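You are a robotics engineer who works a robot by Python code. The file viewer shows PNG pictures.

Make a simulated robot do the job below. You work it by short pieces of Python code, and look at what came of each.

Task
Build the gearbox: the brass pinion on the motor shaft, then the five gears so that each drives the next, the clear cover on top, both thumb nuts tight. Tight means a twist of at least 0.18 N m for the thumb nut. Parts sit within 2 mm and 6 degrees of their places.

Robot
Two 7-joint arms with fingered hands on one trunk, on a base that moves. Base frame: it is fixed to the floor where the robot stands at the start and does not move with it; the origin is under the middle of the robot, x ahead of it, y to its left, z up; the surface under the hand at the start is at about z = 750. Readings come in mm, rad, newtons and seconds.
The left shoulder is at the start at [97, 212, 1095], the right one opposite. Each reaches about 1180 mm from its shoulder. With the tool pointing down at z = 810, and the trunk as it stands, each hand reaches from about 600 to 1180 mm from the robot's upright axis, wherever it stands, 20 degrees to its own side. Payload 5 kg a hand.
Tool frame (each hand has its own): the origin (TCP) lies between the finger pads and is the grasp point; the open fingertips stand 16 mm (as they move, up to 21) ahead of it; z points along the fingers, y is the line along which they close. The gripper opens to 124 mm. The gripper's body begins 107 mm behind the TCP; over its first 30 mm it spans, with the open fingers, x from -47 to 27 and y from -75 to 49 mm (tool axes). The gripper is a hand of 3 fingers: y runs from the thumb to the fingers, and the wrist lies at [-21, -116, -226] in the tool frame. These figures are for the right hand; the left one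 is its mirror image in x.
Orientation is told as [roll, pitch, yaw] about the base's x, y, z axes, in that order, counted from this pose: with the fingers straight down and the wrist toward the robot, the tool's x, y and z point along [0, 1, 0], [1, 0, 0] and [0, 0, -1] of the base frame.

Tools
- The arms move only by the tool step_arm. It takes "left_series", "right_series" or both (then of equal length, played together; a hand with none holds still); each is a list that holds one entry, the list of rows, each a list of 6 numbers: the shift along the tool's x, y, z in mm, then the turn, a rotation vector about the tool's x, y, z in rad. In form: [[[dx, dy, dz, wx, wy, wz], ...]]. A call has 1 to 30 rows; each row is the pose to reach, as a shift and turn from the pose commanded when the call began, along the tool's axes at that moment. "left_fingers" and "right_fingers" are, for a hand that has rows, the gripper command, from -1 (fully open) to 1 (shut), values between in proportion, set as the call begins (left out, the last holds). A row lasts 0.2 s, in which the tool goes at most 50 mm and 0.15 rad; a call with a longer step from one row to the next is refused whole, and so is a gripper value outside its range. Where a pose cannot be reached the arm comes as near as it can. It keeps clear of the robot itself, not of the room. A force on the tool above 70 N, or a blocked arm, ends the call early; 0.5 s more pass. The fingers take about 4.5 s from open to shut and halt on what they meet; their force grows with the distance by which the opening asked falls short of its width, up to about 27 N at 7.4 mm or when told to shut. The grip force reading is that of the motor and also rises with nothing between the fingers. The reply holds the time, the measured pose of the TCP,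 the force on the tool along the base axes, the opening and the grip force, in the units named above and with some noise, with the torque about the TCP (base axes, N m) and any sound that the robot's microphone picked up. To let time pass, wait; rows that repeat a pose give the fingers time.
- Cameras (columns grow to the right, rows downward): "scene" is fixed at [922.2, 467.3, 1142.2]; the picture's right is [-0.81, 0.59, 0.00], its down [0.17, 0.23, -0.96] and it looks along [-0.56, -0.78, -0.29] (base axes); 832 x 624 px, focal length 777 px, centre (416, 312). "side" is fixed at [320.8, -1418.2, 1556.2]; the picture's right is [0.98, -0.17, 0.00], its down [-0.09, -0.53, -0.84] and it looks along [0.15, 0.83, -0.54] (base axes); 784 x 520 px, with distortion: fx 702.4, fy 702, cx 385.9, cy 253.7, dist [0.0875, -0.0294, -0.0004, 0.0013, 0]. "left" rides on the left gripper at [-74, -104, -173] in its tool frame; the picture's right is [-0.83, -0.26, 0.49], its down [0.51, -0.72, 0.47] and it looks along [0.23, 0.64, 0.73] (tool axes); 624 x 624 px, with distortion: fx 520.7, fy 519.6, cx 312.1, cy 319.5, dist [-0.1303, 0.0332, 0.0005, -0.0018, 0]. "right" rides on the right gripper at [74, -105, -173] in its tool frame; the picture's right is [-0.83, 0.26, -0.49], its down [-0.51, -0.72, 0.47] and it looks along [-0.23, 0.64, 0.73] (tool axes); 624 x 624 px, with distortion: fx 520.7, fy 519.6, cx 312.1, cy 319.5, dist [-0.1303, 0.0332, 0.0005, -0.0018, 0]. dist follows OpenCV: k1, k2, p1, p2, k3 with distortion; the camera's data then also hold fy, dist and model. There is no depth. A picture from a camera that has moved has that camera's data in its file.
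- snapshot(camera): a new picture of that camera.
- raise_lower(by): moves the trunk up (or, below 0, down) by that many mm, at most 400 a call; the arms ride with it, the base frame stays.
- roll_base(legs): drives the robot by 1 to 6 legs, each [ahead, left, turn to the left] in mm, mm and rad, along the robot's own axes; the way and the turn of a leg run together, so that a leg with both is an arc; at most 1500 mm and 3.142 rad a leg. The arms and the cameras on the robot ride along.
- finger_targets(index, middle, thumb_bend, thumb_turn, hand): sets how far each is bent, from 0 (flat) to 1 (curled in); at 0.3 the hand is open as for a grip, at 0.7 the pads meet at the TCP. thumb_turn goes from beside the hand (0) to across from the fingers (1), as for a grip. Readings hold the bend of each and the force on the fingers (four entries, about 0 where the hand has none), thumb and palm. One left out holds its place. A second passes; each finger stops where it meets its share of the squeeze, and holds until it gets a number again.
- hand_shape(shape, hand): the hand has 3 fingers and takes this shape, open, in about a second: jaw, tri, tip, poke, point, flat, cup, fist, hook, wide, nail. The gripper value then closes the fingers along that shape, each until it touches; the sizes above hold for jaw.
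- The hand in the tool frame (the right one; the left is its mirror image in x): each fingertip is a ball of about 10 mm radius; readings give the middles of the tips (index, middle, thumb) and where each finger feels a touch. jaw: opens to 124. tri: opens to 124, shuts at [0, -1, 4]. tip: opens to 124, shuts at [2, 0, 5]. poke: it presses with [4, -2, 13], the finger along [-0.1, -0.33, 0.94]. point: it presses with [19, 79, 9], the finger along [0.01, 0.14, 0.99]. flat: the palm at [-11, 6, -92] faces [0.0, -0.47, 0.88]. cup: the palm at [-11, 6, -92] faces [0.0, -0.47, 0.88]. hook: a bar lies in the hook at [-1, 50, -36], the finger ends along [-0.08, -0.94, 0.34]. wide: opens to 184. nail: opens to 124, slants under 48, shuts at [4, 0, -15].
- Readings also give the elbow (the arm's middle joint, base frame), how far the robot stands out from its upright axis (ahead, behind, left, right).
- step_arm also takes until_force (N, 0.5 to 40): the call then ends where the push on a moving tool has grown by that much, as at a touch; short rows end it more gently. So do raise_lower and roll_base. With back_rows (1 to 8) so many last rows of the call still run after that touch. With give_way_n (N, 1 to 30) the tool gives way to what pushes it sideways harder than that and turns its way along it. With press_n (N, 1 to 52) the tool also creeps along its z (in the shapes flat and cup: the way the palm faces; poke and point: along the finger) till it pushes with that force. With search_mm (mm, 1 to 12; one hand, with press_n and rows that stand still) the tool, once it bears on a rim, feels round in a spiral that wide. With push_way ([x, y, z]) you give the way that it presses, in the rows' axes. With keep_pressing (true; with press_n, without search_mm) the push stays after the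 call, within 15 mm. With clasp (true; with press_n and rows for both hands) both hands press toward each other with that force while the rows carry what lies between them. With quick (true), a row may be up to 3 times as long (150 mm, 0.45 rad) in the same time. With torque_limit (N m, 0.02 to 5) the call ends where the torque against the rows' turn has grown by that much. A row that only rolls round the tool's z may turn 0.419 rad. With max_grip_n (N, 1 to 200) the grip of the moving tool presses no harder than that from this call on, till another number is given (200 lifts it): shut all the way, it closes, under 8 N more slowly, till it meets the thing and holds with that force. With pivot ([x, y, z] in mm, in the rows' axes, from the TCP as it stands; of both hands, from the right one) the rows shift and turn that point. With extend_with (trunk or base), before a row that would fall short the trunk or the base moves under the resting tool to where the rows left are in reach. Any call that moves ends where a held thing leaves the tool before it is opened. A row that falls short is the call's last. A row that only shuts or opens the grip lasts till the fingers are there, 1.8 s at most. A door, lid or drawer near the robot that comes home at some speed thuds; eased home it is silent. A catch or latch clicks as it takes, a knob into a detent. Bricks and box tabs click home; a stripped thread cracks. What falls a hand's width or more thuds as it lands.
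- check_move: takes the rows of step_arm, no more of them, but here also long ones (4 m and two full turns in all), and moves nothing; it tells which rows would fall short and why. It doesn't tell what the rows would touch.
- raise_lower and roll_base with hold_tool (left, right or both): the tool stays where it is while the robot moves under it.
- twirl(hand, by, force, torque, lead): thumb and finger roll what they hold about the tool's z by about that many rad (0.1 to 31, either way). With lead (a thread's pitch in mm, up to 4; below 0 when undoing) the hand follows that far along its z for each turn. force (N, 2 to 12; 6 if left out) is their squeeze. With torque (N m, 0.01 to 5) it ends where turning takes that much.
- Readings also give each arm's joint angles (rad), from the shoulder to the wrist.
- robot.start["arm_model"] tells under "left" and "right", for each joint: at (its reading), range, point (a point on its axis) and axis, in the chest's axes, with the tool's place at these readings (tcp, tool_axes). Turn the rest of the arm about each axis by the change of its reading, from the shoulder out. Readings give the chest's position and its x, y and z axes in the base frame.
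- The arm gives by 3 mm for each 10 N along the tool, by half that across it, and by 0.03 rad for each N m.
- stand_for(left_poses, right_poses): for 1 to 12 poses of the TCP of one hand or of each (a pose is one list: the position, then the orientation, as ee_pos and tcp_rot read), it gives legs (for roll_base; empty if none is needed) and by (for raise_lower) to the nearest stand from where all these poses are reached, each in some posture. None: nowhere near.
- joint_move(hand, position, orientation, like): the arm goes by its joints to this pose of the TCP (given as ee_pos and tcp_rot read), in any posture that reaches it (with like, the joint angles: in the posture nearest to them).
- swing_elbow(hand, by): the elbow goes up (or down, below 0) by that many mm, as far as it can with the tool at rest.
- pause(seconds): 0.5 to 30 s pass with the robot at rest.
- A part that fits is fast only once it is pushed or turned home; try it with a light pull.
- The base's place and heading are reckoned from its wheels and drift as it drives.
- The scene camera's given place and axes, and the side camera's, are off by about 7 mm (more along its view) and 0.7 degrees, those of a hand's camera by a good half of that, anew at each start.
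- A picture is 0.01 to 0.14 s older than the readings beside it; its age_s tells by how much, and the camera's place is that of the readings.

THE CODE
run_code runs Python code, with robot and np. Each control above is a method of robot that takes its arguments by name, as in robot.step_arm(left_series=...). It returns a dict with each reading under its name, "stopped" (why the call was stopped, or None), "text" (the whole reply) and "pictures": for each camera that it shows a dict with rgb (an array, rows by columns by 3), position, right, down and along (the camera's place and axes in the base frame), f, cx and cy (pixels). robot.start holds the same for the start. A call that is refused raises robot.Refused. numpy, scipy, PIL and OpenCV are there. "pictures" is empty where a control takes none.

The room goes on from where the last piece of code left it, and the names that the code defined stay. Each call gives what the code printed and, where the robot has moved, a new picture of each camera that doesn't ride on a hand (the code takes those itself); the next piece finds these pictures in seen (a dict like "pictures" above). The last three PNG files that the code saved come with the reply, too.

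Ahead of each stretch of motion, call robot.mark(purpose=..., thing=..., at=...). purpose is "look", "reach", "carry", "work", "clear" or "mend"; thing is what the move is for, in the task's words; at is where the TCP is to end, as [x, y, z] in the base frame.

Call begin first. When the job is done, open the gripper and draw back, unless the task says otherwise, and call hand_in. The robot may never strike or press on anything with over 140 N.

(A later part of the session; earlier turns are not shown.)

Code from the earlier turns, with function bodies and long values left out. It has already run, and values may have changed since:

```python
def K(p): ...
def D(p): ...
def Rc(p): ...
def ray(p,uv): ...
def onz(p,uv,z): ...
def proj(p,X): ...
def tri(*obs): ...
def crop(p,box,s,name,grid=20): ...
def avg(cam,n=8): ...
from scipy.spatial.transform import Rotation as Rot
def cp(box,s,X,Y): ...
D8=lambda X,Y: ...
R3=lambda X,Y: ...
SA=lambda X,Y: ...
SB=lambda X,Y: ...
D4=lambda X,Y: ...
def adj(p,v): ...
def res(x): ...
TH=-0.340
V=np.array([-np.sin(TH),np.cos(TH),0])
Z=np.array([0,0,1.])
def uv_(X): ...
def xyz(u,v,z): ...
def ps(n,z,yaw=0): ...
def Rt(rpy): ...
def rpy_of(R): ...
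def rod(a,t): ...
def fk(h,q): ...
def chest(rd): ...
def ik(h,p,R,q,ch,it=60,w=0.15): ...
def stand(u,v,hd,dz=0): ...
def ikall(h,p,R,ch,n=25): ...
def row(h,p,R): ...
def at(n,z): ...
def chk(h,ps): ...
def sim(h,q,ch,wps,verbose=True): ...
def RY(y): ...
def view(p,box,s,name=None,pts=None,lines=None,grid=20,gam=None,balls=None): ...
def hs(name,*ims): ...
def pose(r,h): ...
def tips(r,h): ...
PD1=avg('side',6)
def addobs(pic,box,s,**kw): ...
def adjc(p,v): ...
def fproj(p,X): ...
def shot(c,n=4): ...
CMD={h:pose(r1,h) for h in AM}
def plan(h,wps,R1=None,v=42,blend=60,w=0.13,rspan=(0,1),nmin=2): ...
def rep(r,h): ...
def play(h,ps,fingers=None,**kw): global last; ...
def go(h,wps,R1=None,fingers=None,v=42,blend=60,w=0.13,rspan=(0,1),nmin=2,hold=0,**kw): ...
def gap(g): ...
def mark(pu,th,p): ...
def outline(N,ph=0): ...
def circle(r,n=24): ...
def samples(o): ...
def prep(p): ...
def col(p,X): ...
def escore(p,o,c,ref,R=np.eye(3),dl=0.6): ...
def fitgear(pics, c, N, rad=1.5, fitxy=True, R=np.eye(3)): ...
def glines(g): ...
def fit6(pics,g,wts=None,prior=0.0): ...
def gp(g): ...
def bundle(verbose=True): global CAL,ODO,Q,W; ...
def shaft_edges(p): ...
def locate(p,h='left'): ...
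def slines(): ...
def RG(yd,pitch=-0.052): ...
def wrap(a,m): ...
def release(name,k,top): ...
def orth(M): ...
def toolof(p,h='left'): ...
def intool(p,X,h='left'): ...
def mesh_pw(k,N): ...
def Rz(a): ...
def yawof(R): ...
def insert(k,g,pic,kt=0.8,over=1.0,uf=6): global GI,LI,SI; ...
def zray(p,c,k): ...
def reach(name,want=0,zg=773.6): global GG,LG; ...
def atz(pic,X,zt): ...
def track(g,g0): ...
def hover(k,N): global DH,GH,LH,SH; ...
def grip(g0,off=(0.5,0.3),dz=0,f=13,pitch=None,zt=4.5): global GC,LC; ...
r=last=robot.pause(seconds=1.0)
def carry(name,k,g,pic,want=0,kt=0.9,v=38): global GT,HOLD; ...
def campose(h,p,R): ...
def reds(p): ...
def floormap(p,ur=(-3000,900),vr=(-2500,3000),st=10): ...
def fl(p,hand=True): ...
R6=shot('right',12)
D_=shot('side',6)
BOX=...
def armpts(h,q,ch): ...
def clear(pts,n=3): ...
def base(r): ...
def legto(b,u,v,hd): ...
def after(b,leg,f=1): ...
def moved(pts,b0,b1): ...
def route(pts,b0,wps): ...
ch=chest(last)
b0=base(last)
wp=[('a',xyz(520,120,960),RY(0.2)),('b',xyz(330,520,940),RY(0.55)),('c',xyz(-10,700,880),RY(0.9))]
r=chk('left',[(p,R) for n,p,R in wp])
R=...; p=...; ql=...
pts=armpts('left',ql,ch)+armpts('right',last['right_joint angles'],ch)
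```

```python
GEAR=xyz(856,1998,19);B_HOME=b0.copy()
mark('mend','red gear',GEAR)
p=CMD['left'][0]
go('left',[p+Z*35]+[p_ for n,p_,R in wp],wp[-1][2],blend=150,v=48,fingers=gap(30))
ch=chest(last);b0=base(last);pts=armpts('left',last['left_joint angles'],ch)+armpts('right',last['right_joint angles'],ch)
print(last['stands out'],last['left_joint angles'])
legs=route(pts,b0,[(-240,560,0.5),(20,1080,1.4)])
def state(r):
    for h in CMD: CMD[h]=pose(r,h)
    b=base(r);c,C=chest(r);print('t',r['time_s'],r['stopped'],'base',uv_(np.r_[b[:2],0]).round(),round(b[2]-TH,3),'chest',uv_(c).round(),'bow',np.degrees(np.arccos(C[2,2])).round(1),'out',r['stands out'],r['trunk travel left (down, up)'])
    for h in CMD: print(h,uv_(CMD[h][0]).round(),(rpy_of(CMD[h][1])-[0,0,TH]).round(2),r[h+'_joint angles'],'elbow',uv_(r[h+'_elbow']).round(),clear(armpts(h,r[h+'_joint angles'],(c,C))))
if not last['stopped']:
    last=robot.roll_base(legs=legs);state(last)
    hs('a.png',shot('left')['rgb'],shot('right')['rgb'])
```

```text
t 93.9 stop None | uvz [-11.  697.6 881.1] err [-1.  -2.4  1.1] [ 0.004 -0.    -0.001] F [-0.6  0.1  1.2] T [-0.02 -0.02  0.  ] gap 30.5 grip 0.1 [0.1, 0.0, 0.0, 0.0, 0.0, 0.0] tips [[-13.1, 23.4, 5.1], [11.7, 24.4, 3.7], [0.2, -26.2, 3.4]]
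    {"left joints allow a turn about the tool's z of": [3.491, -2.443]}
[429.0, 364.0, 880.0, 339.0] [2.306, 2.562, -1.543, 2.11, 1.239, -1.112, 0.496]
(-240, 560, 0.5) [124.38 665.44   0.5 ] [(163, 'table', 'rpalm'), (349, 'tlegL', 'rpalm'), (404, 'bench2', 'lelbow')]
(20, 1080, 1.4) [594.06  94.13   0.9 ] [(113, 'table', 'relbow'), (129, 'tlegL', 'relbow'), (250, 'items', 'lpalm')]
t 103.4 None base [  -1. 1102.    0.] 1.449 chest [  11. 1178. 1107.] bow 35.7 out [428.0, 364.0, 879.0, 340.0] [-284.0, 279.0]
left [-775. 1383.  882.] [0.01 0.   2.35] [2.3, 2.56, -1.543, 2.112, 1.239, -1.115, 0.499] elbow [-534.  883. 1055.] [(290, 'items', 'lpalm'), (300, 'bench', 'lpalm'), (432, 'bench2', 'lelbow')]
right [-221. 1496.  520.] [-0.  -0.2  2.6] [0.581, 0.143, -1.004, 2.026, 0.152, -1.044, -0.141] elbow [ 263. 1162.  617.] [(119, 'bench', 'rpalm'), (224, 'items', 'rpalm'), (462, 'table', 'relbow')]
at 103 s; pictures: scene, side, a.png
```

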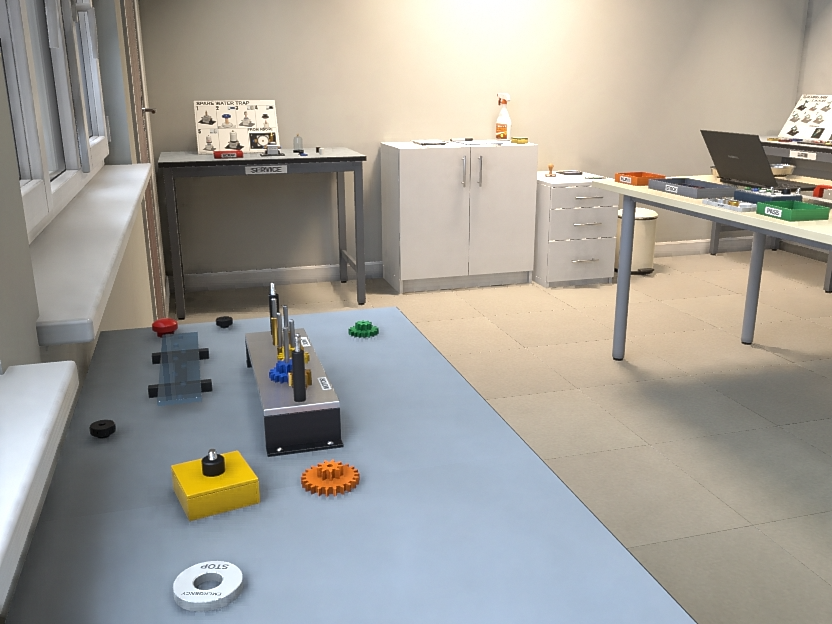

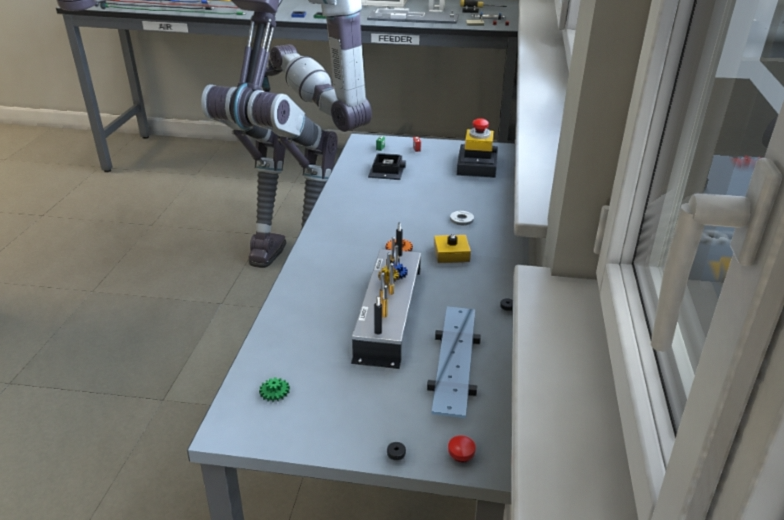

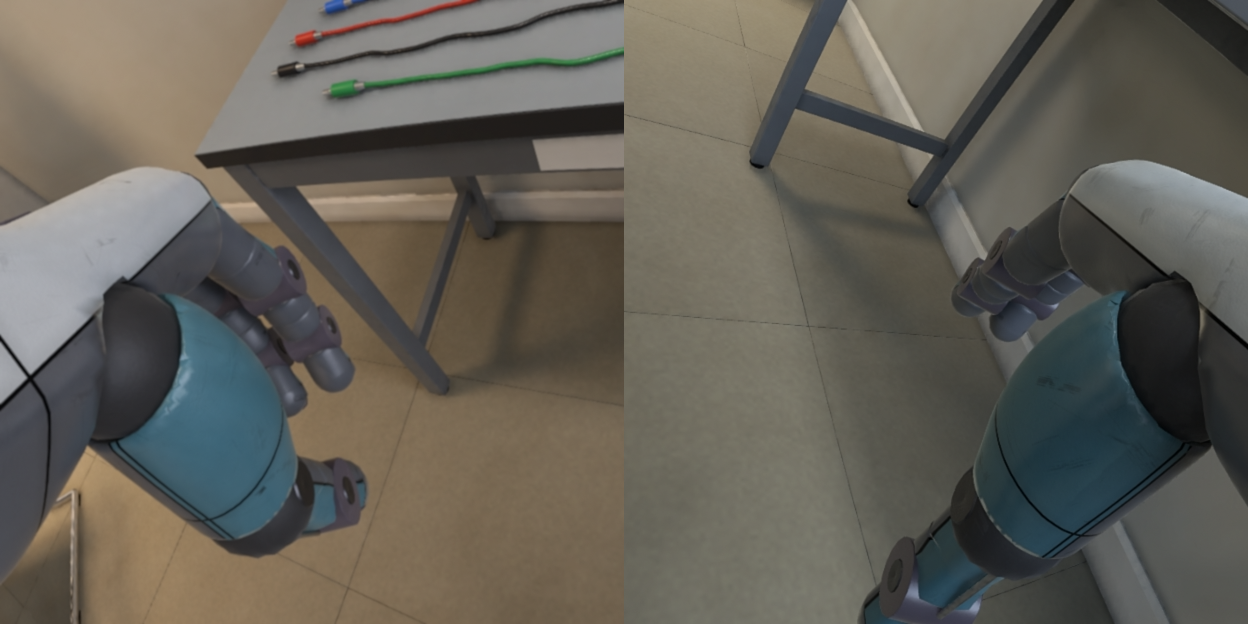

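```python
Lq=shot('left');Rq=shot('right')
print('leg',uv_(onz(Rq,(135,166),0)).round(),uv_(onz(Lq,(441,391),0)).round(),'rear',uv_(onz(Rq,(291,206),0)).round())
print('bar',[uv_(onz(Rq,(183,108),z)).round() for z in(120,150,180)],'corner',[uv_(onz(Lq,(196,155),z)).round() for z in(750,770,800)],'apron',[uv_(onz(Lq,(285,187),z)).round() for z in(650,680,700)])
wp=[('a',xyz(80,1560,480),RY(1.6)),('b',xyz(400,1540,460),Rt([0,-0.3,TH+0.55]))]
sim('right',last['right_joint angles'],chest(last),wp);r=chk('right',[(p,R) for n,p,R in wp])
if 'every row' in r['text']:
    go('right',[p for n,p,R in wp],wp[-1][2],blend=150,v=48,w=0.145,fingers=gap(20))
    last=robot.raise_lower(by=-284);state(last)
    R7=shot('right',8);print(reds(R7));view(R7,(0,0,624,624),1.6,'a.png',grid=50,gam=0.7,pts=[GEAR])
```

```text
leg [-1113.  1681.     0.] [-1129.  1669.     0.] rear [-1129.  2104.     0.]
bar [array([-1209.,  1758.,   120.]), array([-1151.,  1736.,   150.]), array([-1092.,  1715.,   180.])] corner [array([-1222.,  1681.,   750.]), array([-1185.,  1660.,   770.]), array([-1130.,  1629.,   800.])] apron [array([-1150.,  1707.,   650.]), array([-1114.,  1682.,   680.]), array([-1089.,  1665.,   700.])]
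a [ 0.34  0.24 -0.55  2.17 -0.23 -1.23  0.47] 0.0 0.34 [ 307. 1057.  636.]
b [ 0.17  0.16 -0.1   2.09 -0.76 -1.2   1.21] 0.0 0.32 [274. 986. 654.]
right every row is in reach
right fingertips at the last pose, as now bent (base frame): [[957.0, 1342.0, 477.0], [963.0, 1318.0, 476.0], [824.0, 1305.0, 436.0]]
t 107.2 stop None | uvz [ 400.4 1541.1  460.7] err [0.4 1.1 0.7] [-0.    -0.001 -0.   ] F [-0.9  0.4  0.6] T [ 0.   -0.03 -0.01] gap 20.9 grip 0.0 [0.0, 0.0, 0.0, 0.0, 0.0, 0.0] tips [[8.5, 20.6, 5.2], [-15.3, 20.3, 5.0], [-0.2, -20.3, 2.7]]
    {"right joints allow a turn about the tool's z of": [0.349, -5.76]}
t 111.2 None base [  -1. 1103.    0.] 1.449 chest [  22. 1256.  829.] bow 47.6 out [533.0, 295.0, 879.0, 403.0] [0.0, 563.0]
left [-773. 1410.  589.] [0.14 0.1  2.35] [2.96, 2.56, -1.538, 2.11, 1.019, -1.62, 0.241] elbow [-517. 1009.  612.] [(181, 'bench', 'lpalm'), (255, 'items', 'lpalm'), (499, 'bench2', 'lelbow')]
right [ 401. 1541.  175.] [-0.   -0.3   0.55] [0.22, 0.227, -0.134, 2.169, -0.806, -1.197, 1.335] elbow [304. 991. 408.] [(251, 'floor', 'rpalm'), (308, 'tlegL', 'relbow'), (324, 'bench', 'rwrist')]
[([145.0, 104.0], 16), ([157.0, 108.0], 30)]
at 111 s; pictures: scene, side, a.png
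```

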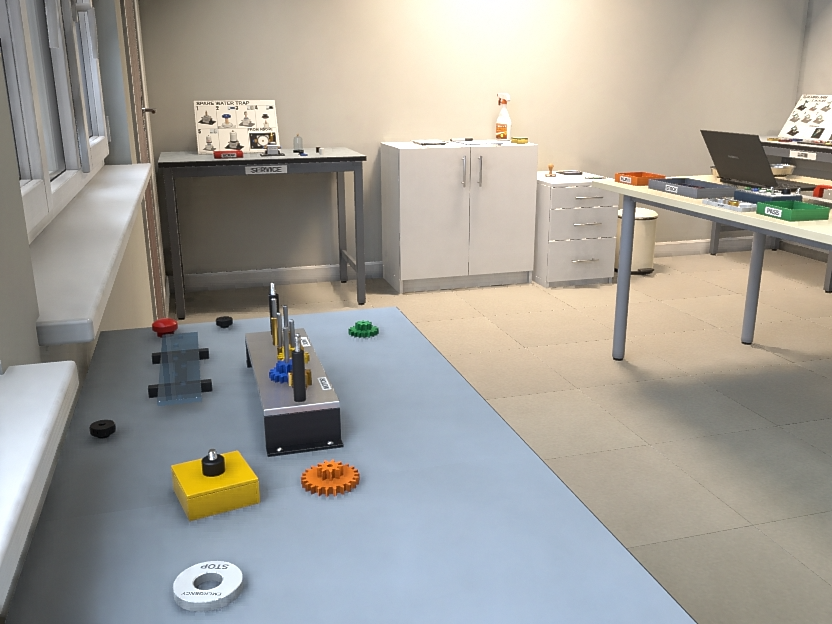

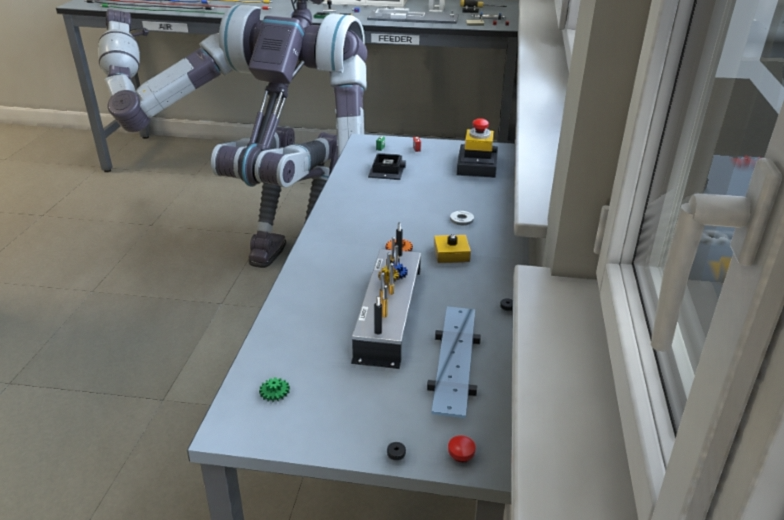

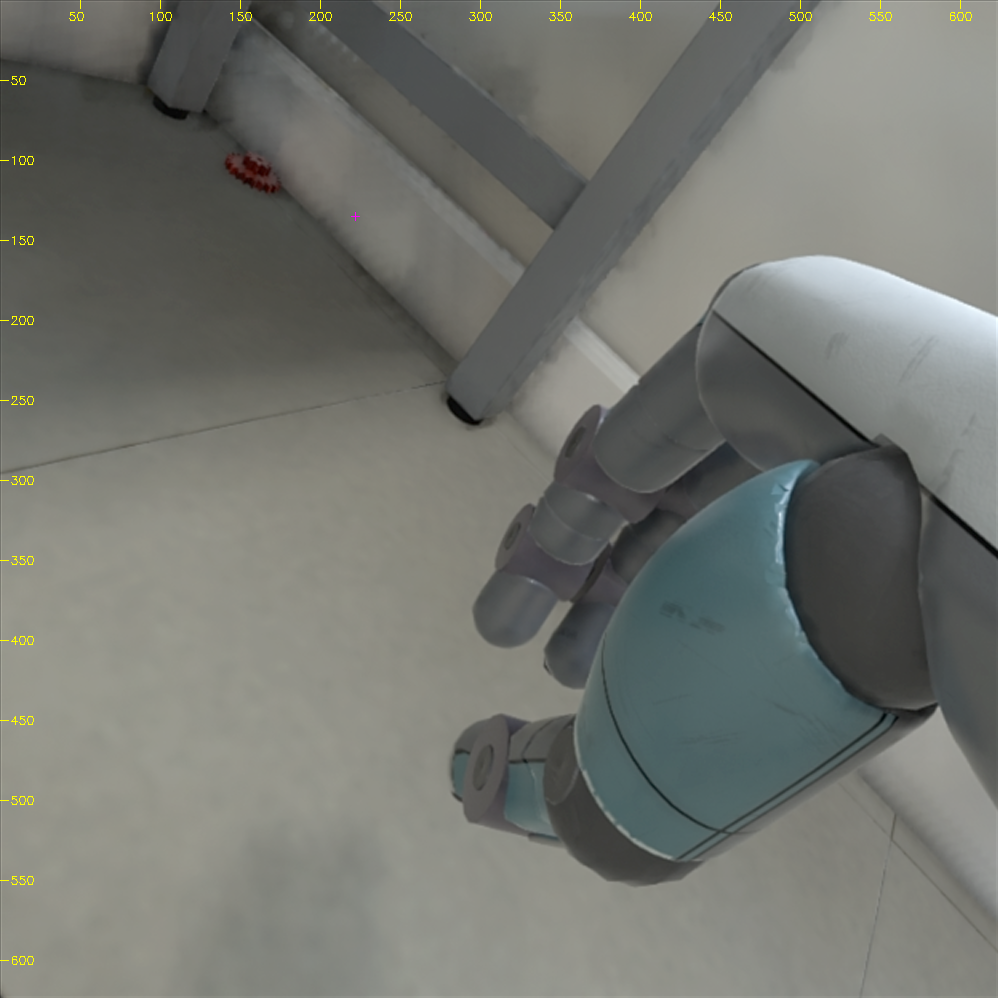

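```python
for n,uv,z in[('gear',(160,101.5),19),('rear leg',(107,70),0),('front leg',(288,259),0),('skirt',(200,138),0),('skirt',(280,219),0),('skirt',(345,282),0),('skirt',(620,560),0),('skirt back',(0,37),0),('skirt back',(88,52),0),('tile',(0,295),0),('tile',(275,238),0)]: print(n,uv_(onz(R7,uv,z)).round())
print('bar low edge',[uv_(onz(R7,(347,143),z)).round() for z in(130,150,170)],'skirt top',[uv_(onz(R7,(322,163),z)).round() for z in(80,90,100)])
view(R7,(120,75,200,135),9,'a.png',gam=0.5,grid=10);
```

```text
gear [ 784. 2069.   19.]
rear leg [ 766. 2177.    0.]
front leg [ 779. 1757.    0.]
skirt [ 833. 2013.    0.]
skirt [ 840. 1828.    0.]
skirt [ 853. 1699.    0.]
skirt [ 894. 1186.    0.]
skirt back [ 618. 2216.    0.]
skirt back [ 761. 2226.    0.]
tile [ 421. 1778.    0.]
tile [ 792. 1794.    0.]
bar low edge [array([ 894., 1837.,  130.]), array([ 820., 1802.,  150.]), array([ 746., 1768.,  170.])] skirt top [array([ 905., 1857.,   80.]), array([ 876., 1842.,   90.]), array([ 846., 1828.,  100.])]
at 111 s; pictures: a.png
```

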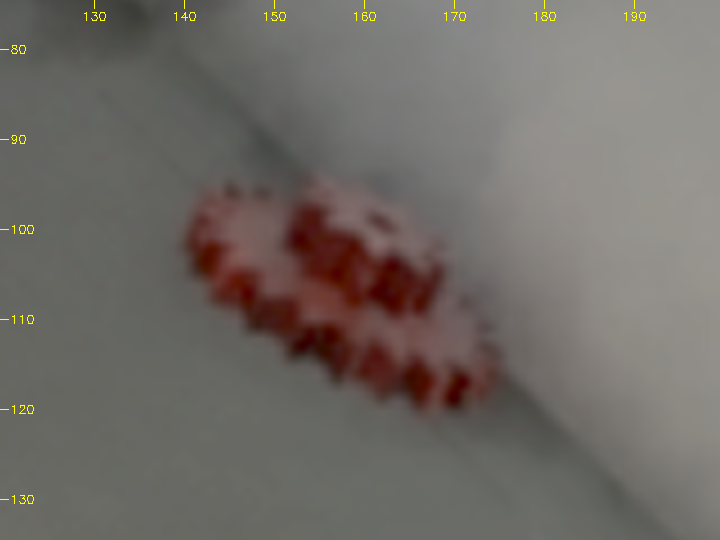

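```python
GEAR=onz(R7,(161.5,99),19);print(uv_(GEAR))
DR=[0.06,uv_(GEAR)*[1,1,0],np.array([856,1998,0.])]
def room(X): return Rz(-DR[0])@(uv_(X)-DR[1])+DR[2]
def odo(u,v,z): return xyz(*(Rz(DR[0])@(np.array([u,v,z])-DR[2])+DR[1]))
BOX['bleg']=(820,865,1678,1725,0,700);BOX['bleg2']=(820,865,2098,2145,0,700);BOX['bar']=(826,860,1700,2120,150,190)
def clear(pts,n=3):
    X=np.array([room(p) for _,p,_ in pts]);r_=np.array([r for _,_,r in pts]);out=[]
    for k,b in BOX.items():
        b=np.array(b).reshape(3,2);d=np.linalg.norm(np.maximum(0,np.maximum(b[:,0]-X,X-b[:,1])),axis=1)-r_;i=d.argmin();out.append((int(d[i]),k,pts[i][0]))
    return sorted(out)[:n]
def body(ch,b):
    c,C=ch;B_=lambda a,l,z:np.r_[b[:2],0]+Rz(b[2])@[a,l,z]
    return [('chest',c,170),('head',c+C@[0,0,260],130),('knee',B_(330,100,250),70),('knee',B_(330,-100,250),70),('hip',B_(-220,150,450),80),('hip',B_(-220,-150,450),80)]
ch0=chest(last);b0=base(last);fixed=body(ch0,b0)+armpts('left',last['left_joint angles'],ch0);print(room(np.r_[b0[:2],0]))
PT=np.array([19,79,9.])
def chat(b): M=Rz(b[2]-b0[2]);return M@(ch0[0]-np.r_[b0[:2],0])+np.r_[b[:2],0],M@ch0[1]
out=[]
for u in(200,300,400):
  for v in(1130,1180,1230):
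    for hd in(1.0,1.2,1.4):
      b=np.r_[odo(u,v,0)[:2],TH+DR[0]+hd];ch=chat(b)
      for az,pt_ in[(0.7,-0.45),(0.9,-0.5)]:
        R=Rt([0,pt_,TH+DR[0]+az]);q,e,m,el=ik('right',GEAR-R@PT,R,last['right_joint angles'],ch,it=40)
        if e<2: cl=clear(moved(fixed,b0,b)+armpts('right',q,ch));out.append((cl[0][0],(u,v,hd,az),round(m,2),q.round(2).tolist(),cl))
for o in sorted(out,key=lambda o:-o[0])[:14]: print(o[1:])
```

```text
[ 793.278 2077.012   19.   ]
[   5.08  1072.953    0.   ]
((200, 1130, 1.4, 0.7), 0.65, [1.18, 0.25, -0.24, 0.74, -1.1, -0.59, 1.78], [(19, 'bar', 'rpalm'), (45, 'wall', 'rpalm'), (65, 'floor', 'rwrist')])
((200, 1130, 1.4, 0.9), 0.7, [1.14, 0.3, -0.22, 0.74, -1.37, -0.38, 1.98], [(19, 'bar', 'rpalm'), (30, 'wall', 'rpalm'), (46, 'bleg', 'rwrist')])
((200, 1180, 1.4, 0.7), 0.68, [1.04, 0.28, -0.19, 0.93, -1.04, -0.61, 1.69], [(19, 'bar', 'rpalm'), (45, 'wall', 'rpalm'), (65, 'bench', 'lpalm')])
((200, 1180, 1.4, 0.9), 0.71, [1.0, 0.31, -0.13, 0.91, -1.29, -0.36, 1.84], [(19, 'bar', 'rpalm'), (30, 'wall', 'rpalm'), (46, 'bleg', 'rwrist')])
((300, 1130, 1.4, 0.7), 0.59, [1.11, 0.18, -0.32, 0.88, -1.06, -0.74, 1.74], [(19, 'bar', 'rpalm'), (45, 'wall', 'rpalm'), (65, 'floor', 'rwrist')])
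((300, 1130, 1.4, 0.9), 0.65, [1.06, 0.24, -0.3, 0.91, -1.21, -0.53, 1.81], [(19, 'bar', 'rpalm'), (30, 'wall', 'rpalm'), (46, 'bleg', 'rwrist')])
((300, 1180, 1.4, 0.7), 0.61, [0.99, 0.21, -0.29, 1.05, -1.04, -0.76, 1.69], [(19, 'bar', 'rpalm'), (45, 'wall', 'rpalm'), (65, 'bench', 'lpalm')])
((300, 1180, 1.4, 0.9), 0.67, [0.94, 0.27, -0.26, 1.06, -1.18, -0.54, 1.76], [(19, 'bar', 'rpalm'), (30, 'wall', 'rpalm'), (46, 'bleg', 'rwrist')])
((400, 1130, 1.4, 0.7), 0.51, [1.09, 0.11, -0.42, 0.94, -1.07, -0.88, 1.76], [(19, 'bar', 'rpalm'), (45, 'wall', 'rpalm'), (54, 'bleg', 'rfore')])
((400, 1130, 1.4, 0.9), 0.59, [1.03, 0.18, -0.42, 0.99, -1.17, -0.68, 1.78], [(19, 'bar', 'rpalm'), (30, 'wall', 'rpalm'), (32, 'bleg', 'rfore')])
((400, 1180, 1.4, 0.7), 0.54, [0.97, 0.14, -0.39, 1.09, -1.06, -0.9, 1.72], [(19, 'bar', 'rpalm'), (45, 'wall', 'rpalm'), (53, 'bleg', 'rfore')])
((400, 1180, 1.4, 0.9), 0.61, [0.91, 0.21, -0.39, 1.13, -1.16, -0.69, 1.75], [(19, 'bar', 'rpalm'), (30, 'wall', 'rpalm'), (32, 'bleg', 'rfore')])
((200, 1230, 1.4, 0.7), 0.7, [0.92, 0.3, -0.15, 1.08, -1.01, -0.62, 1.66], [(15, 'bench', 'lpalm'), (19, 'bar', 'rpalm'), (28, 'items', 'head')])
((200, 1230, 1.4, 0.9), 0.72, [0.88, 0.32, -0.08, 1.05, -1.25, -0.36, 1.78], [(15, 'bench', 'lpalm'), (19, 'bar', 'rpalm'), (28, 'items', 'head')])
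at 111 s; pictures: none, as the robot has not moved
```

```python
t=uv_(odo(290,1130,0));pts=fixed+armpts('right',last['right_joint angles'],ch0)
legs=route(pts,b0,[(t[0],t[1],1.43+DR[0])])
last=robot.roll_base(legs=legs);state(last)
last=robot.hand_shape(shape='poke',hand='right');rep(last,'right')
R8=shot('right',8);print(reds(R8));view(R8,(0,0,624,624),1.6,'a.png',grid=50,gam=0.7,pts=[GEAR]);
```

```text
(np.float64(280.34488132180024), np.float64(1176.6340295118744), 1.49) [ 102.07 -272.08    0.04] [(123, 'items', 'head'), (137, 'bleg', 'rpalm'), (139, 'bench', 'lpalm')]
t 114.1 None base [ 285. 1172.    0.] 1.483 chest [ 299. 1330.  828.] bow 47.6 out [533.0, 295.0, 879.0, 403.0] [-1.0, 563.0]
left [-500. 1456.  591.] [0.14 0.1  2.39] [2.96, 2.56, -1.538, 2.11, 1.019, -1.618, 0.241] elbow [-229. 1067.  615.] [(134, 'bench', 'lpalm'), (211, 'items', 'lpalm'), (535, 'floor', 'lelbow')]
right [ 668. 1628.  176.] [-0.   -0.3   0.59] [0.22, 0.227, -0.134, 2.169, -0.805, -1.197, 1.335] elbow [ 590. 1076.  411.] [(137, 'bleg', 'rpalm'), (142, 'wall', 'rpalm'), (180, 'bar', 'rpalm')]
t 115.7 stop None | uvz [ 666.4 1628.1  175.6] err [-1.6  0.2 -0.3] [ 0.001 -0.002  0.001] F [0.  0.5 0.1] T [0.03 0.   0.02] gap 0.1 grip 0.2 [0.1, 0.0, 0.1, 0.1, 0.1, 0.0] tips [[3.5, 9.1, 6.4], [-12.9, -4.1, -55.3], [15.0, -0.1, -45.1]]
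[([24.0, 132.0], 317), ([2.0, 127.0], 11)]
at 116 s; pictures: scene, side, a.png
```

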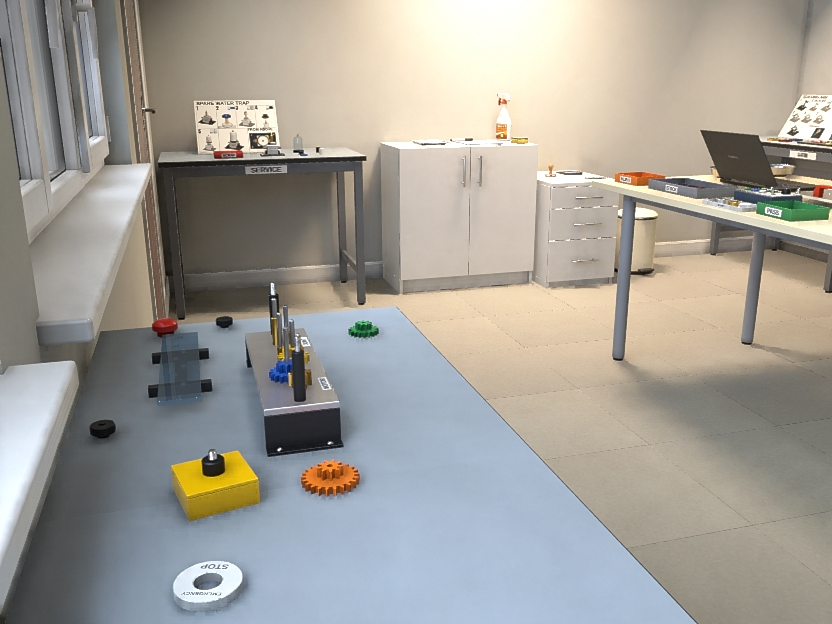

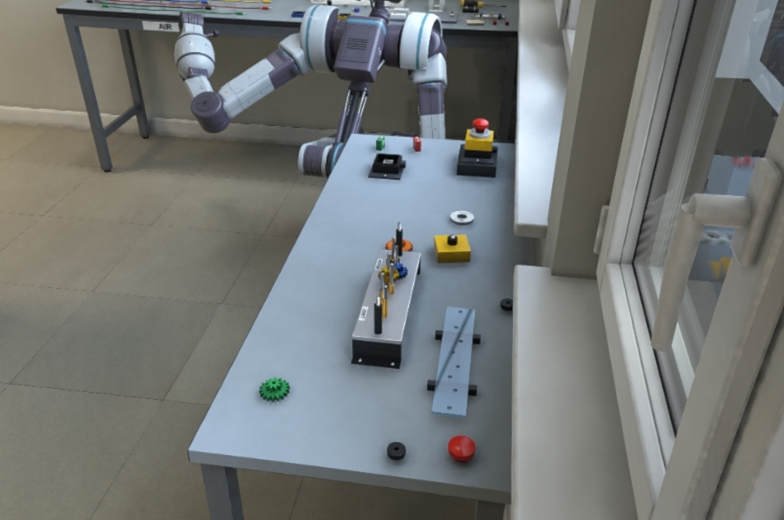

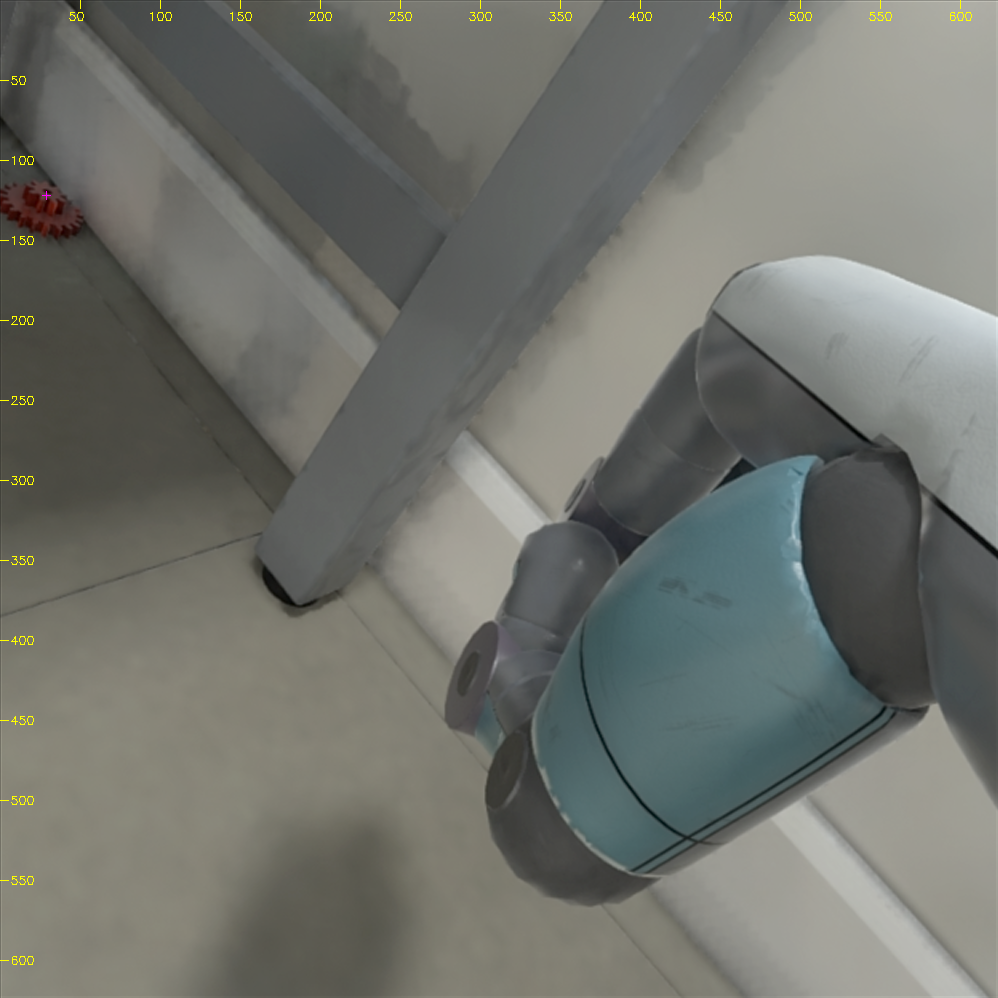

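```python
TIP=np.array([3.5,9,6.4])
HS=[('dip',(5,26,-1),12),('pip',(9,42,-30),13),('mcp',(14,41,-100),14),('mpip',(-16,37,-28),13),('mdip',(-14,2,-32),12),('mmcp',(-22,41,-100),15),('tip_',(15,-18,-28),12),('tmcp',(8,-50,-45),16)]
ch=chest(last);out=[]
def RP(az,pt_,ln): return Rot.from_rotvec(-Rz(DR[0])@V*ln).as_matrix()@Rt([0,pt_,TH+DR[0]+az])
tp=odo(856+7,1998+24,18)
for az in(0.6,0.8,1.0,1.2):
  for pt_ in(-0.2,-0.35,-0.5):
    for ln in(0.2,0.35,0.5):
        R=RP(az,pt_,ln);p=tp-R@TIP;q,e,m,el=ik('right',p,R,last['right_joint angles'],ch,it=40)
        cl=clear([(n,p+R@np.array(c),r_) for n,c,r_ in HS]+armpts('right',q,ch),4);out.append((cl[0][0],az,pt_,ln,round(e),round(m,2),q.round(2).tolist(),cl))
for o in sorted(out,key=lambda o:-o[0])[:8]: print(o[1:])
```

```text
(1.0, -0.35, 0.5, 0, 0.41, [1.37, 0.22, -0.61, 0.45, -1.39, -0.7, 1.87], [(1, 'bar', 'rpalm'), (5, 'floor', 'tmcp'), (6, 'wall', 'mpip'), (44, 'bleg', 'rfore')])
(1.2, -0.5, 0.5, 0, 0.45, [1.35, 0.32, -0.8, 0.49, -1.58, -0.63, 2.11], [(1, 'floor', 'tmcp'), (4, 'bleg', 'rfore'), (5, 'bar', 'rpalm'), (10, 'wall', 'mpip')])
(1.0, -0.5, 0.35, 0, 0.42, [1.35, 0.25, -0.66, 0.45, -1.5, -0.68, 2.13], [(0, 'bar', 'rpalm'), (2, 'floor', 'tmcp'), (3, 'wall', 'mpip'), (28, 'bleg', 'rfore')])
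(1.2, -0.35, 0.5, 0, 0.58, [1.3, 0.3, -0.56, 0.62, -1.34, -0.51, 1.67], [(-1, 'bar', 'rpalm'), (7, 'wall', 'mpip'), (11, 'bleg', 'rfore'), (11, 'floor', 'tmcp')])
(0.8, -0.2, 0.5, 0, 0.17, [1.51, 0.11, -0.54, 0.21, -1.27, -0.78, 1.88], [(-4, 'bar', 'rpalm'), (1, 'wall', 'mpip'), (11, 'floor', 'tmcp'), (41, 'bleg2', 'pip')])
(1.0, -0.5, 0.5, 6, 0.2, [1.43, 0.18, -0.79, 0.23, -1.58, -0.81, 2.23], [(-4, 'floor', 'tmcp'), (5, 'bar', 'rpalm'), (10, 'wall', 'mpip'), (46, 'bleg', 'rfore')])
(0.8, -0.5, 0.2, 0, 0.4, [1.37, 0.2, -0.51, 0.44, -1.39, -0.72, 2.1], [(-5, 'bar', 'rpalm'), (-2, 'wall', 'mpip'), (7, 'floor', 'tmcp'), (50, 'bleg', 'rfore')])
(0.8, -0.35, 0.35, 0, 0.37, [1.4, 0.17, -0.5, 0.4, -1.3, -0.75, 1.93], [(-6, 'bar', 'rpalm'), (0, 'wall', 'mpip'), (9, 'floor', 'tmcp'), (45, 'bleg2', 'pip')])
at 116 s; pictures: none, as the robot has not moved
```

```python
RDR=RP(1.0,-0.4,0.28);p1=odo(856-60,1998-70,50)-RDR@TIP;pm=odo(715,1740,110)
wp=[('a',pm,RDR),('b',p1,RDR)]
r=chk('right',[(pm,RDR),(p1,RDR),(odo(844,2018,18)-RDR@TIP,RDR)])
q=last['right_joint angles']
for p,R in plan('right',[pm,p1],RDR,blend=80,rspan=(0,0.6))[::2]:
    q=ik('right',p,R,q,ch,it=20)[0];print(clear([(n,p+R@np.array(c),r_) for n,c,r_ in HS]+armpts('right',q,ch),2))
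if 'every row' in r['text']:
    go('right',[pm,p1],RDR,blend=80,rspan=(0,0.6),v=35,hold=1);state(last)
    R9=shot('right',8);view(R9,(0,0,624,624),1.6,'a.png',grid=50,gam=0.7,pts=[GEAR])
```

```text
right every row is in reach
right fingertips at the last pose, as now bent (base frame): [[1434.0, 1716.0, 18.0], [1404.0, 1684.0, 66.0], [1394.0, 1710.0, 53.0]]
[(116, 'bleg', 'pip'), (135, 'wall', 'mpip')]
[(86, 'bleg', 'mpip'), (102, 'bar', 'pip')]
[(72, 'bleg', 'mpip'), (78, 'bar', 'mpip')]
[(69, 'bar', 'mpip'), (78, 'bleg', 'mpip')]
[(48, 'bar', 'mpip'), (73, 'floor', 'tmcp')]
[(37, 'bar', 'rpalm'), (52, 'floor', 'tmcp')]
[(27, 'bar', 'rpalm'), (45, 'floor', 'tmcp')]
t 119.0 stop None | uvz [ 734.5 1992.    51.2] err [-0.4 -0.4 -0.3] [0.    0.002 0.   ] F [0.6 0.2 0.1] T [ 0.   -0.01  0.02] gap 0.1 grip 0.0 [0.1, 0.1, 0.0, 0.1, 0.0, 0.0] tips [[3.8, 1.2, 4.1], [-13.6, -5.6, -56.0], [7.3, -4.7, -50.2]]
    {"right joints allow a turn about the tool's z of": [2.443, -1.745]}
t 119.0 None base [ 285. 1172.    0.] 1.483 chest [ 299. 1329.  828.] bow 47.6 out [889.0, 295.0, 879.0, 423.0] [-1.0, 563.0]
left [-500. 1455.  589.] [0.14 0.11 2.39] [2.96, 2.56, -1.538, 2.11, 1.019, -1.618, 0.241] elbow [-231. 1066.  614.] [(135, 'bench', 'lpalm'), (212, 'items', 'lpalm'), (535, 'floor', 'lelbow')]
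right [ 734. 1992.   51.] [-0.27 -0.54  1.18] [0.96, 0.298, -0.337, 1.189, -1.065, -0.681, 1.415] elbow [ 648. 1404.  360.] [(27, 'bar', 'rpalm'), (81, 'bleg', 'rwrist'), (85, 'wall', 'rpalm')]
at 119 s; pictures: scene, side, a.png
```

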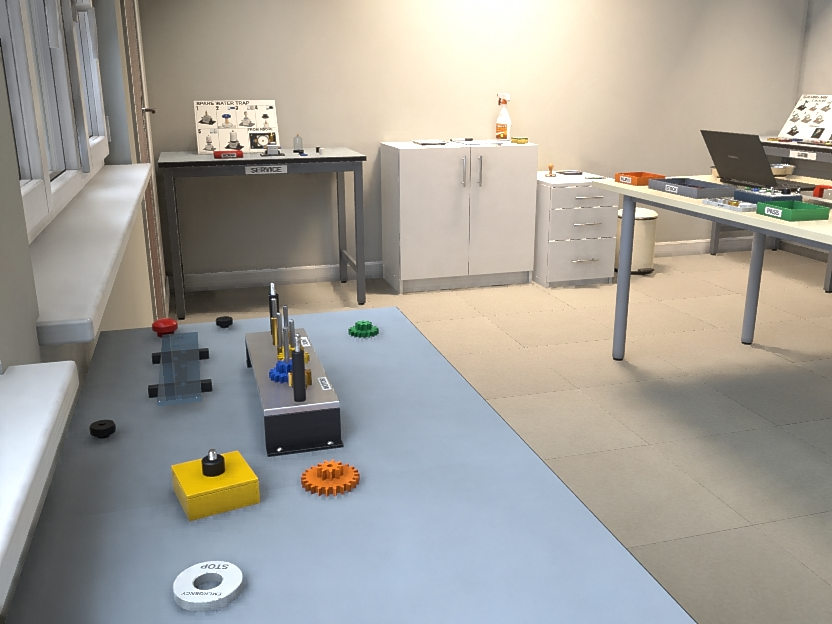

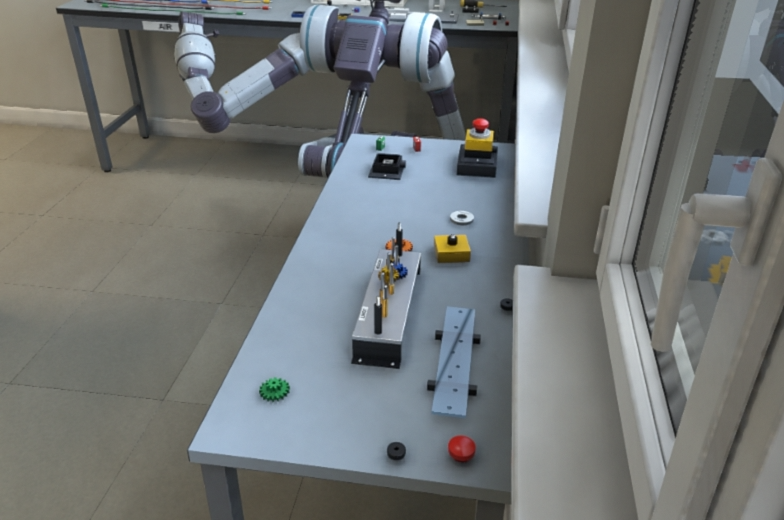

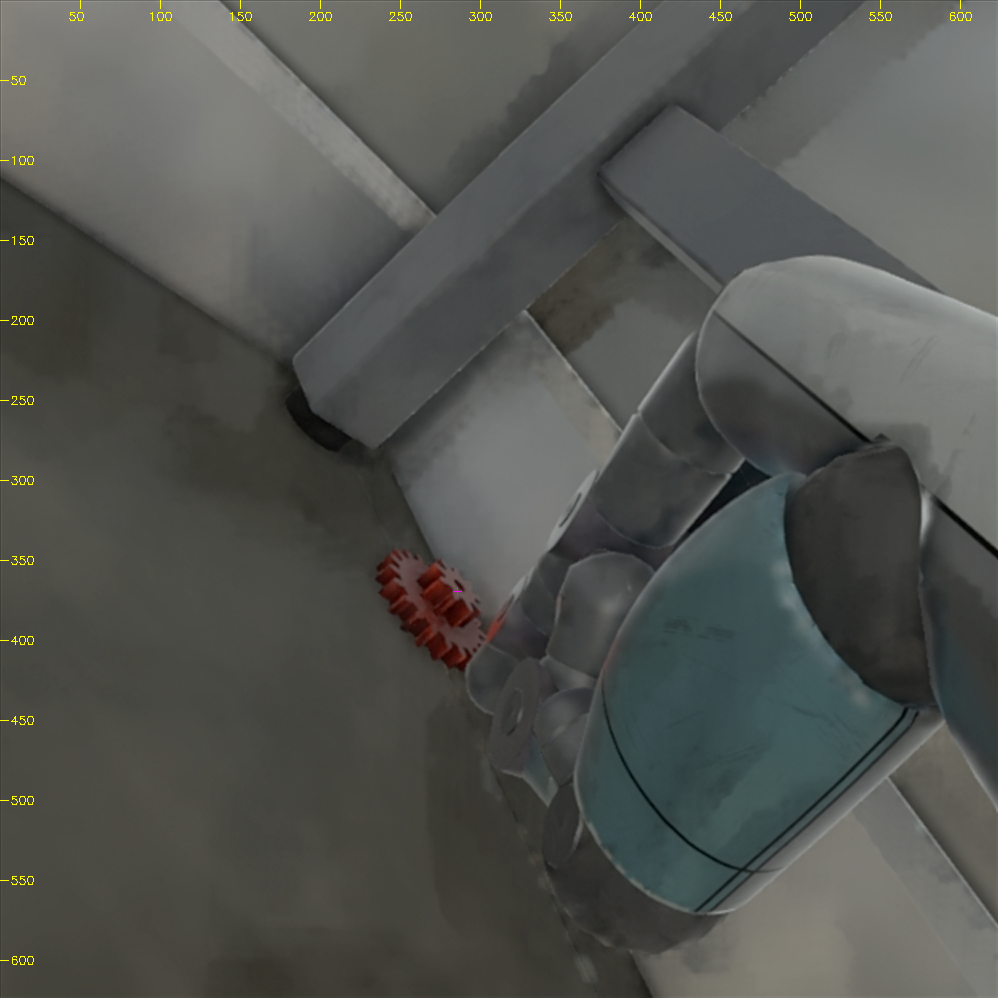

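```python
TIP=np.array([3.8,1.2,4.3])
ga=fitgear([R8],onz(R8,(28,121),19),20,rad=3);gb_=fitgear([R9],onz(R9,(287.5,366),19),20,rad=3);gp(ga);gp(gb_)
X,e=tri((R8,proj(R8,ga['c'])),(R9,proj(R9,gb_['c'])));print(uv_(X),e)
g6=fit6([R9],gb_);gp(g6)
for n,uv,z in[('skirt',(243,285),0),('skirt',(268,345),0),('skirt',(402,608),0),('leg',(194,256),8),('leg',(235,279),8)]: print(n,room(onz(R9,uv,z)).round())
o,d=ray(R9,(374,109));print('bar corner',[room(o+d*s).round() for s in(360,380,400,420)],room(X))
hs('a.png',view(R8,(0,100,60,160),8,gam=0.5,grid=10,lines=glines(ga)),view(R9,(225,330,345,460),6,gam=0.5,lines=glines(gb_),balls=[(tips(last,'right')[0],9.3)]));
```

```text
c [ 796.28 2081.61   19.  ] tilt deg (u,v) [0. 0.] ph 30.7 pw 0.5
c [ 797.69 2082.26   19.  ] tilt deg (u,v) [0. 0.] ph 30.1 pw 6.8
[ 795.383 2080.254   19.947] [0.1, 0.1]
c [ 791.23 2076.56   22.29] tilt deg (u,v) [1.3 0.3] ph 24.0 pw 0.6
skirt [ 900. 2125.    0.]
skirt [ 892. 2051.    0.]
skirt [ 894. 1857.    0.]
leg [ 827. 2103.    8.]
leg [ 873. 2107.    8.]
bar corner [array([ 839., 2099.,  164.]), array([ 852., 2114.,  166.]), array([ 864., 2130.,  169.]), array([ 877., 2145.,  171.])] [ 858.296 2001.11    19.947]
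at 119 s; pictures: a.png
```

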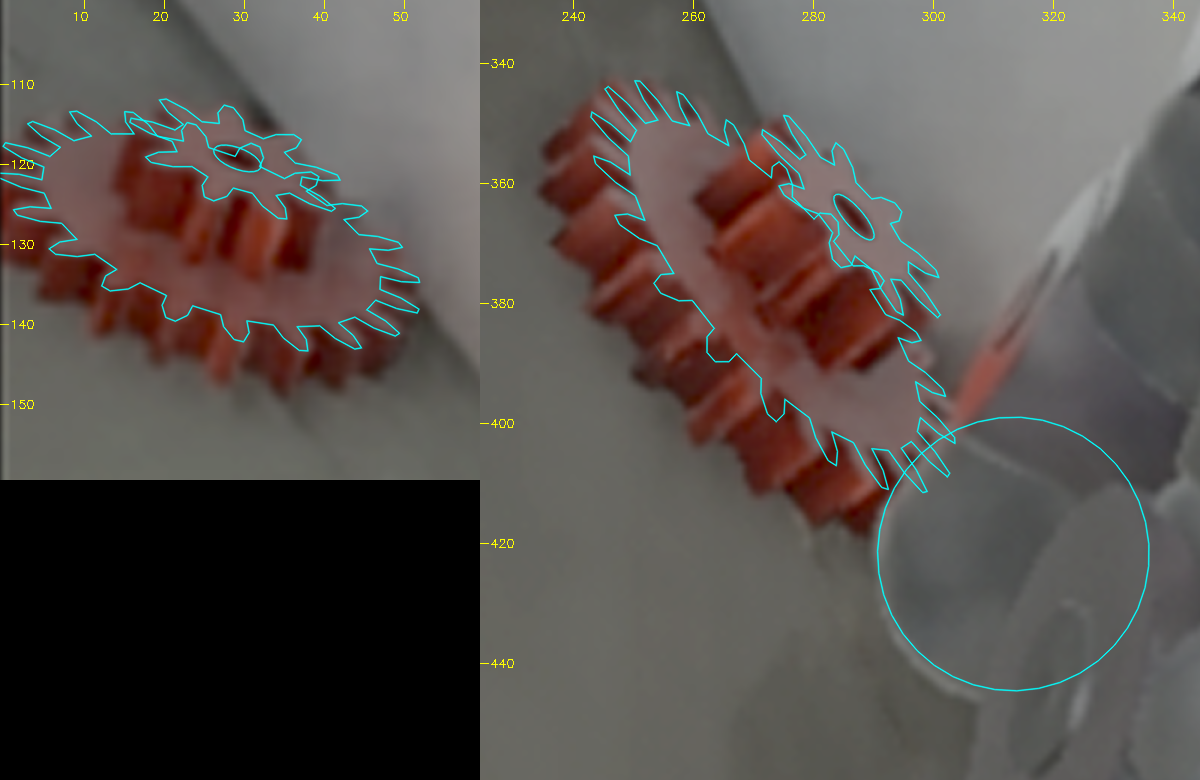

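```python
BOX['bar']=(835,870,1700,2120,163,200)
GEAR=X;tp=GEAR+xyz(-13.5,18.5,0);pa=np.r_[tp[:2],34]-RDR@TIP
mark('mend','red gear',pa-Z*16)
go('right',[pa],v=25)
p,R=CMD['right'];play('right',[(p-Z*d,R) for d in [4,8,11,13,14.5,16,17.5,19,20.5]],until_force=3)
R10=shot('right',8);view(R10,(200,330,420,560),4,'a.png',gam=0.5,balls=[(tips(last,'right')[0],9.3)],pts=[GEAR]);print(uv_(tips(last,'right')[0]))
```

```text
t 121.0 stop None | uvz [ 783.3 2094.9   38.3] err [0.5 0.5 0.5] [0. 0. 0.] F [ 0.3 -0.6  0.2] T [ 0.02 -0.02  0.01] gap 0.1 grip 0.0 [0.0, 0.0, 0.0, 0.0, 0.0, 0.0] tips [[3.8, 1.2, 4.1], [-13.6, -5.6, -56.0], [7.3, -4.7, -50.2]]
    {"right joints allow a turn about the tool's z of": [0.698, -1.92]}
t 123.1 stop None | uvz [ 781.7 2095.6   19. ] err [-1.1  1.2  1.7] [0. 0. 0.] F [-0.5 -0.2  2.1] T [ 0.01 -0.03 -0.03] gap 0.1 grip 0.0 [2.2, 0.0, 0.0, 0.0, 0.0, 0.0] tips [[3.8, 1.2, 4.1], [-13.6, -5.6, -56.0], [7.3, -4.7, -50.2]]
    {'right_touch': [[6.5, -4.3, 9.4], None, None], "right joints allow a turn about the tool's z of": [0.349, -1.745]}
[ 780.655 2099.92    15.343]
at 123 s; pictures: scene, side, a.png
```

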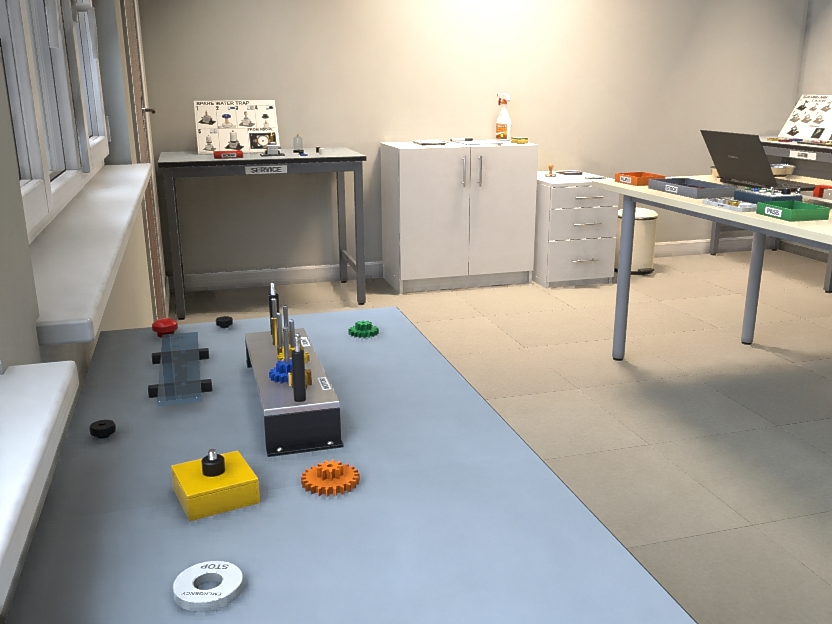

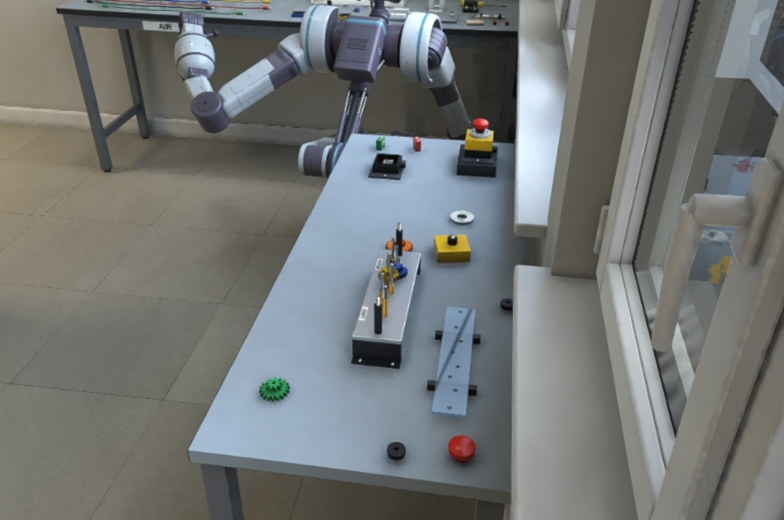

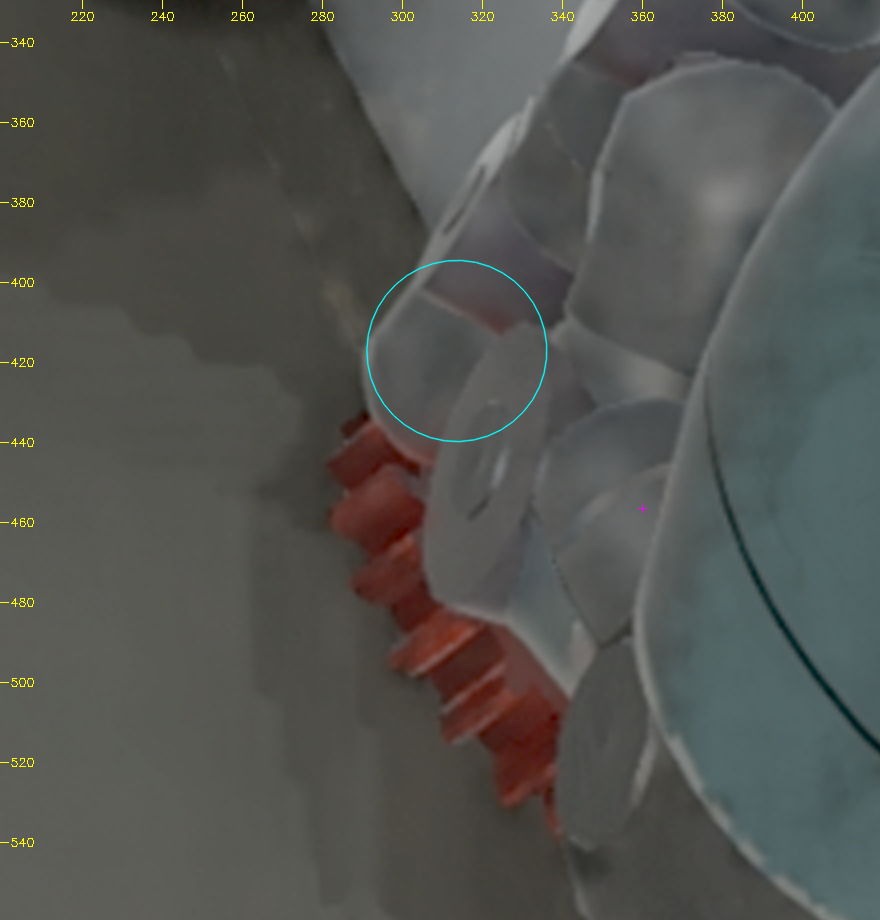

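```python
p,R=CMD['right'];pw=[float(x) for x in R.T@(-Z)]
go('right',[p+xyz(-30,-40,0)],v=8,press_n=3,push_way=pw)
R11=shot('right',8);view(R11,(200,330,420,560),3,'a.png',gam=0.5,pts=[GEAR]);
```

```text
t 125.4 stop None | uvz [ 752.1 2057.2   19.5] err [0. 0. 0.] [0.003 0.001 0.001] F [ 1.2 -0.4  3.5] T [ 0.01  0.   -0.02] gap 0.1 grip 0.1 [4.0, 0.0, 0.1, 0.0, 0.1, 0.0] tips [[3.8, 1.2, 4.1], [-13.6, -5.6, -56.0], [8.3, -4.8, -49.7]]
    {'right_touch': [[5.2, -3.1, 9.7], None, None], "right joints allow a turn about the tool's z of": [0.873, -2.443]}
at 125 s; pictures: scene, side, a.png
```

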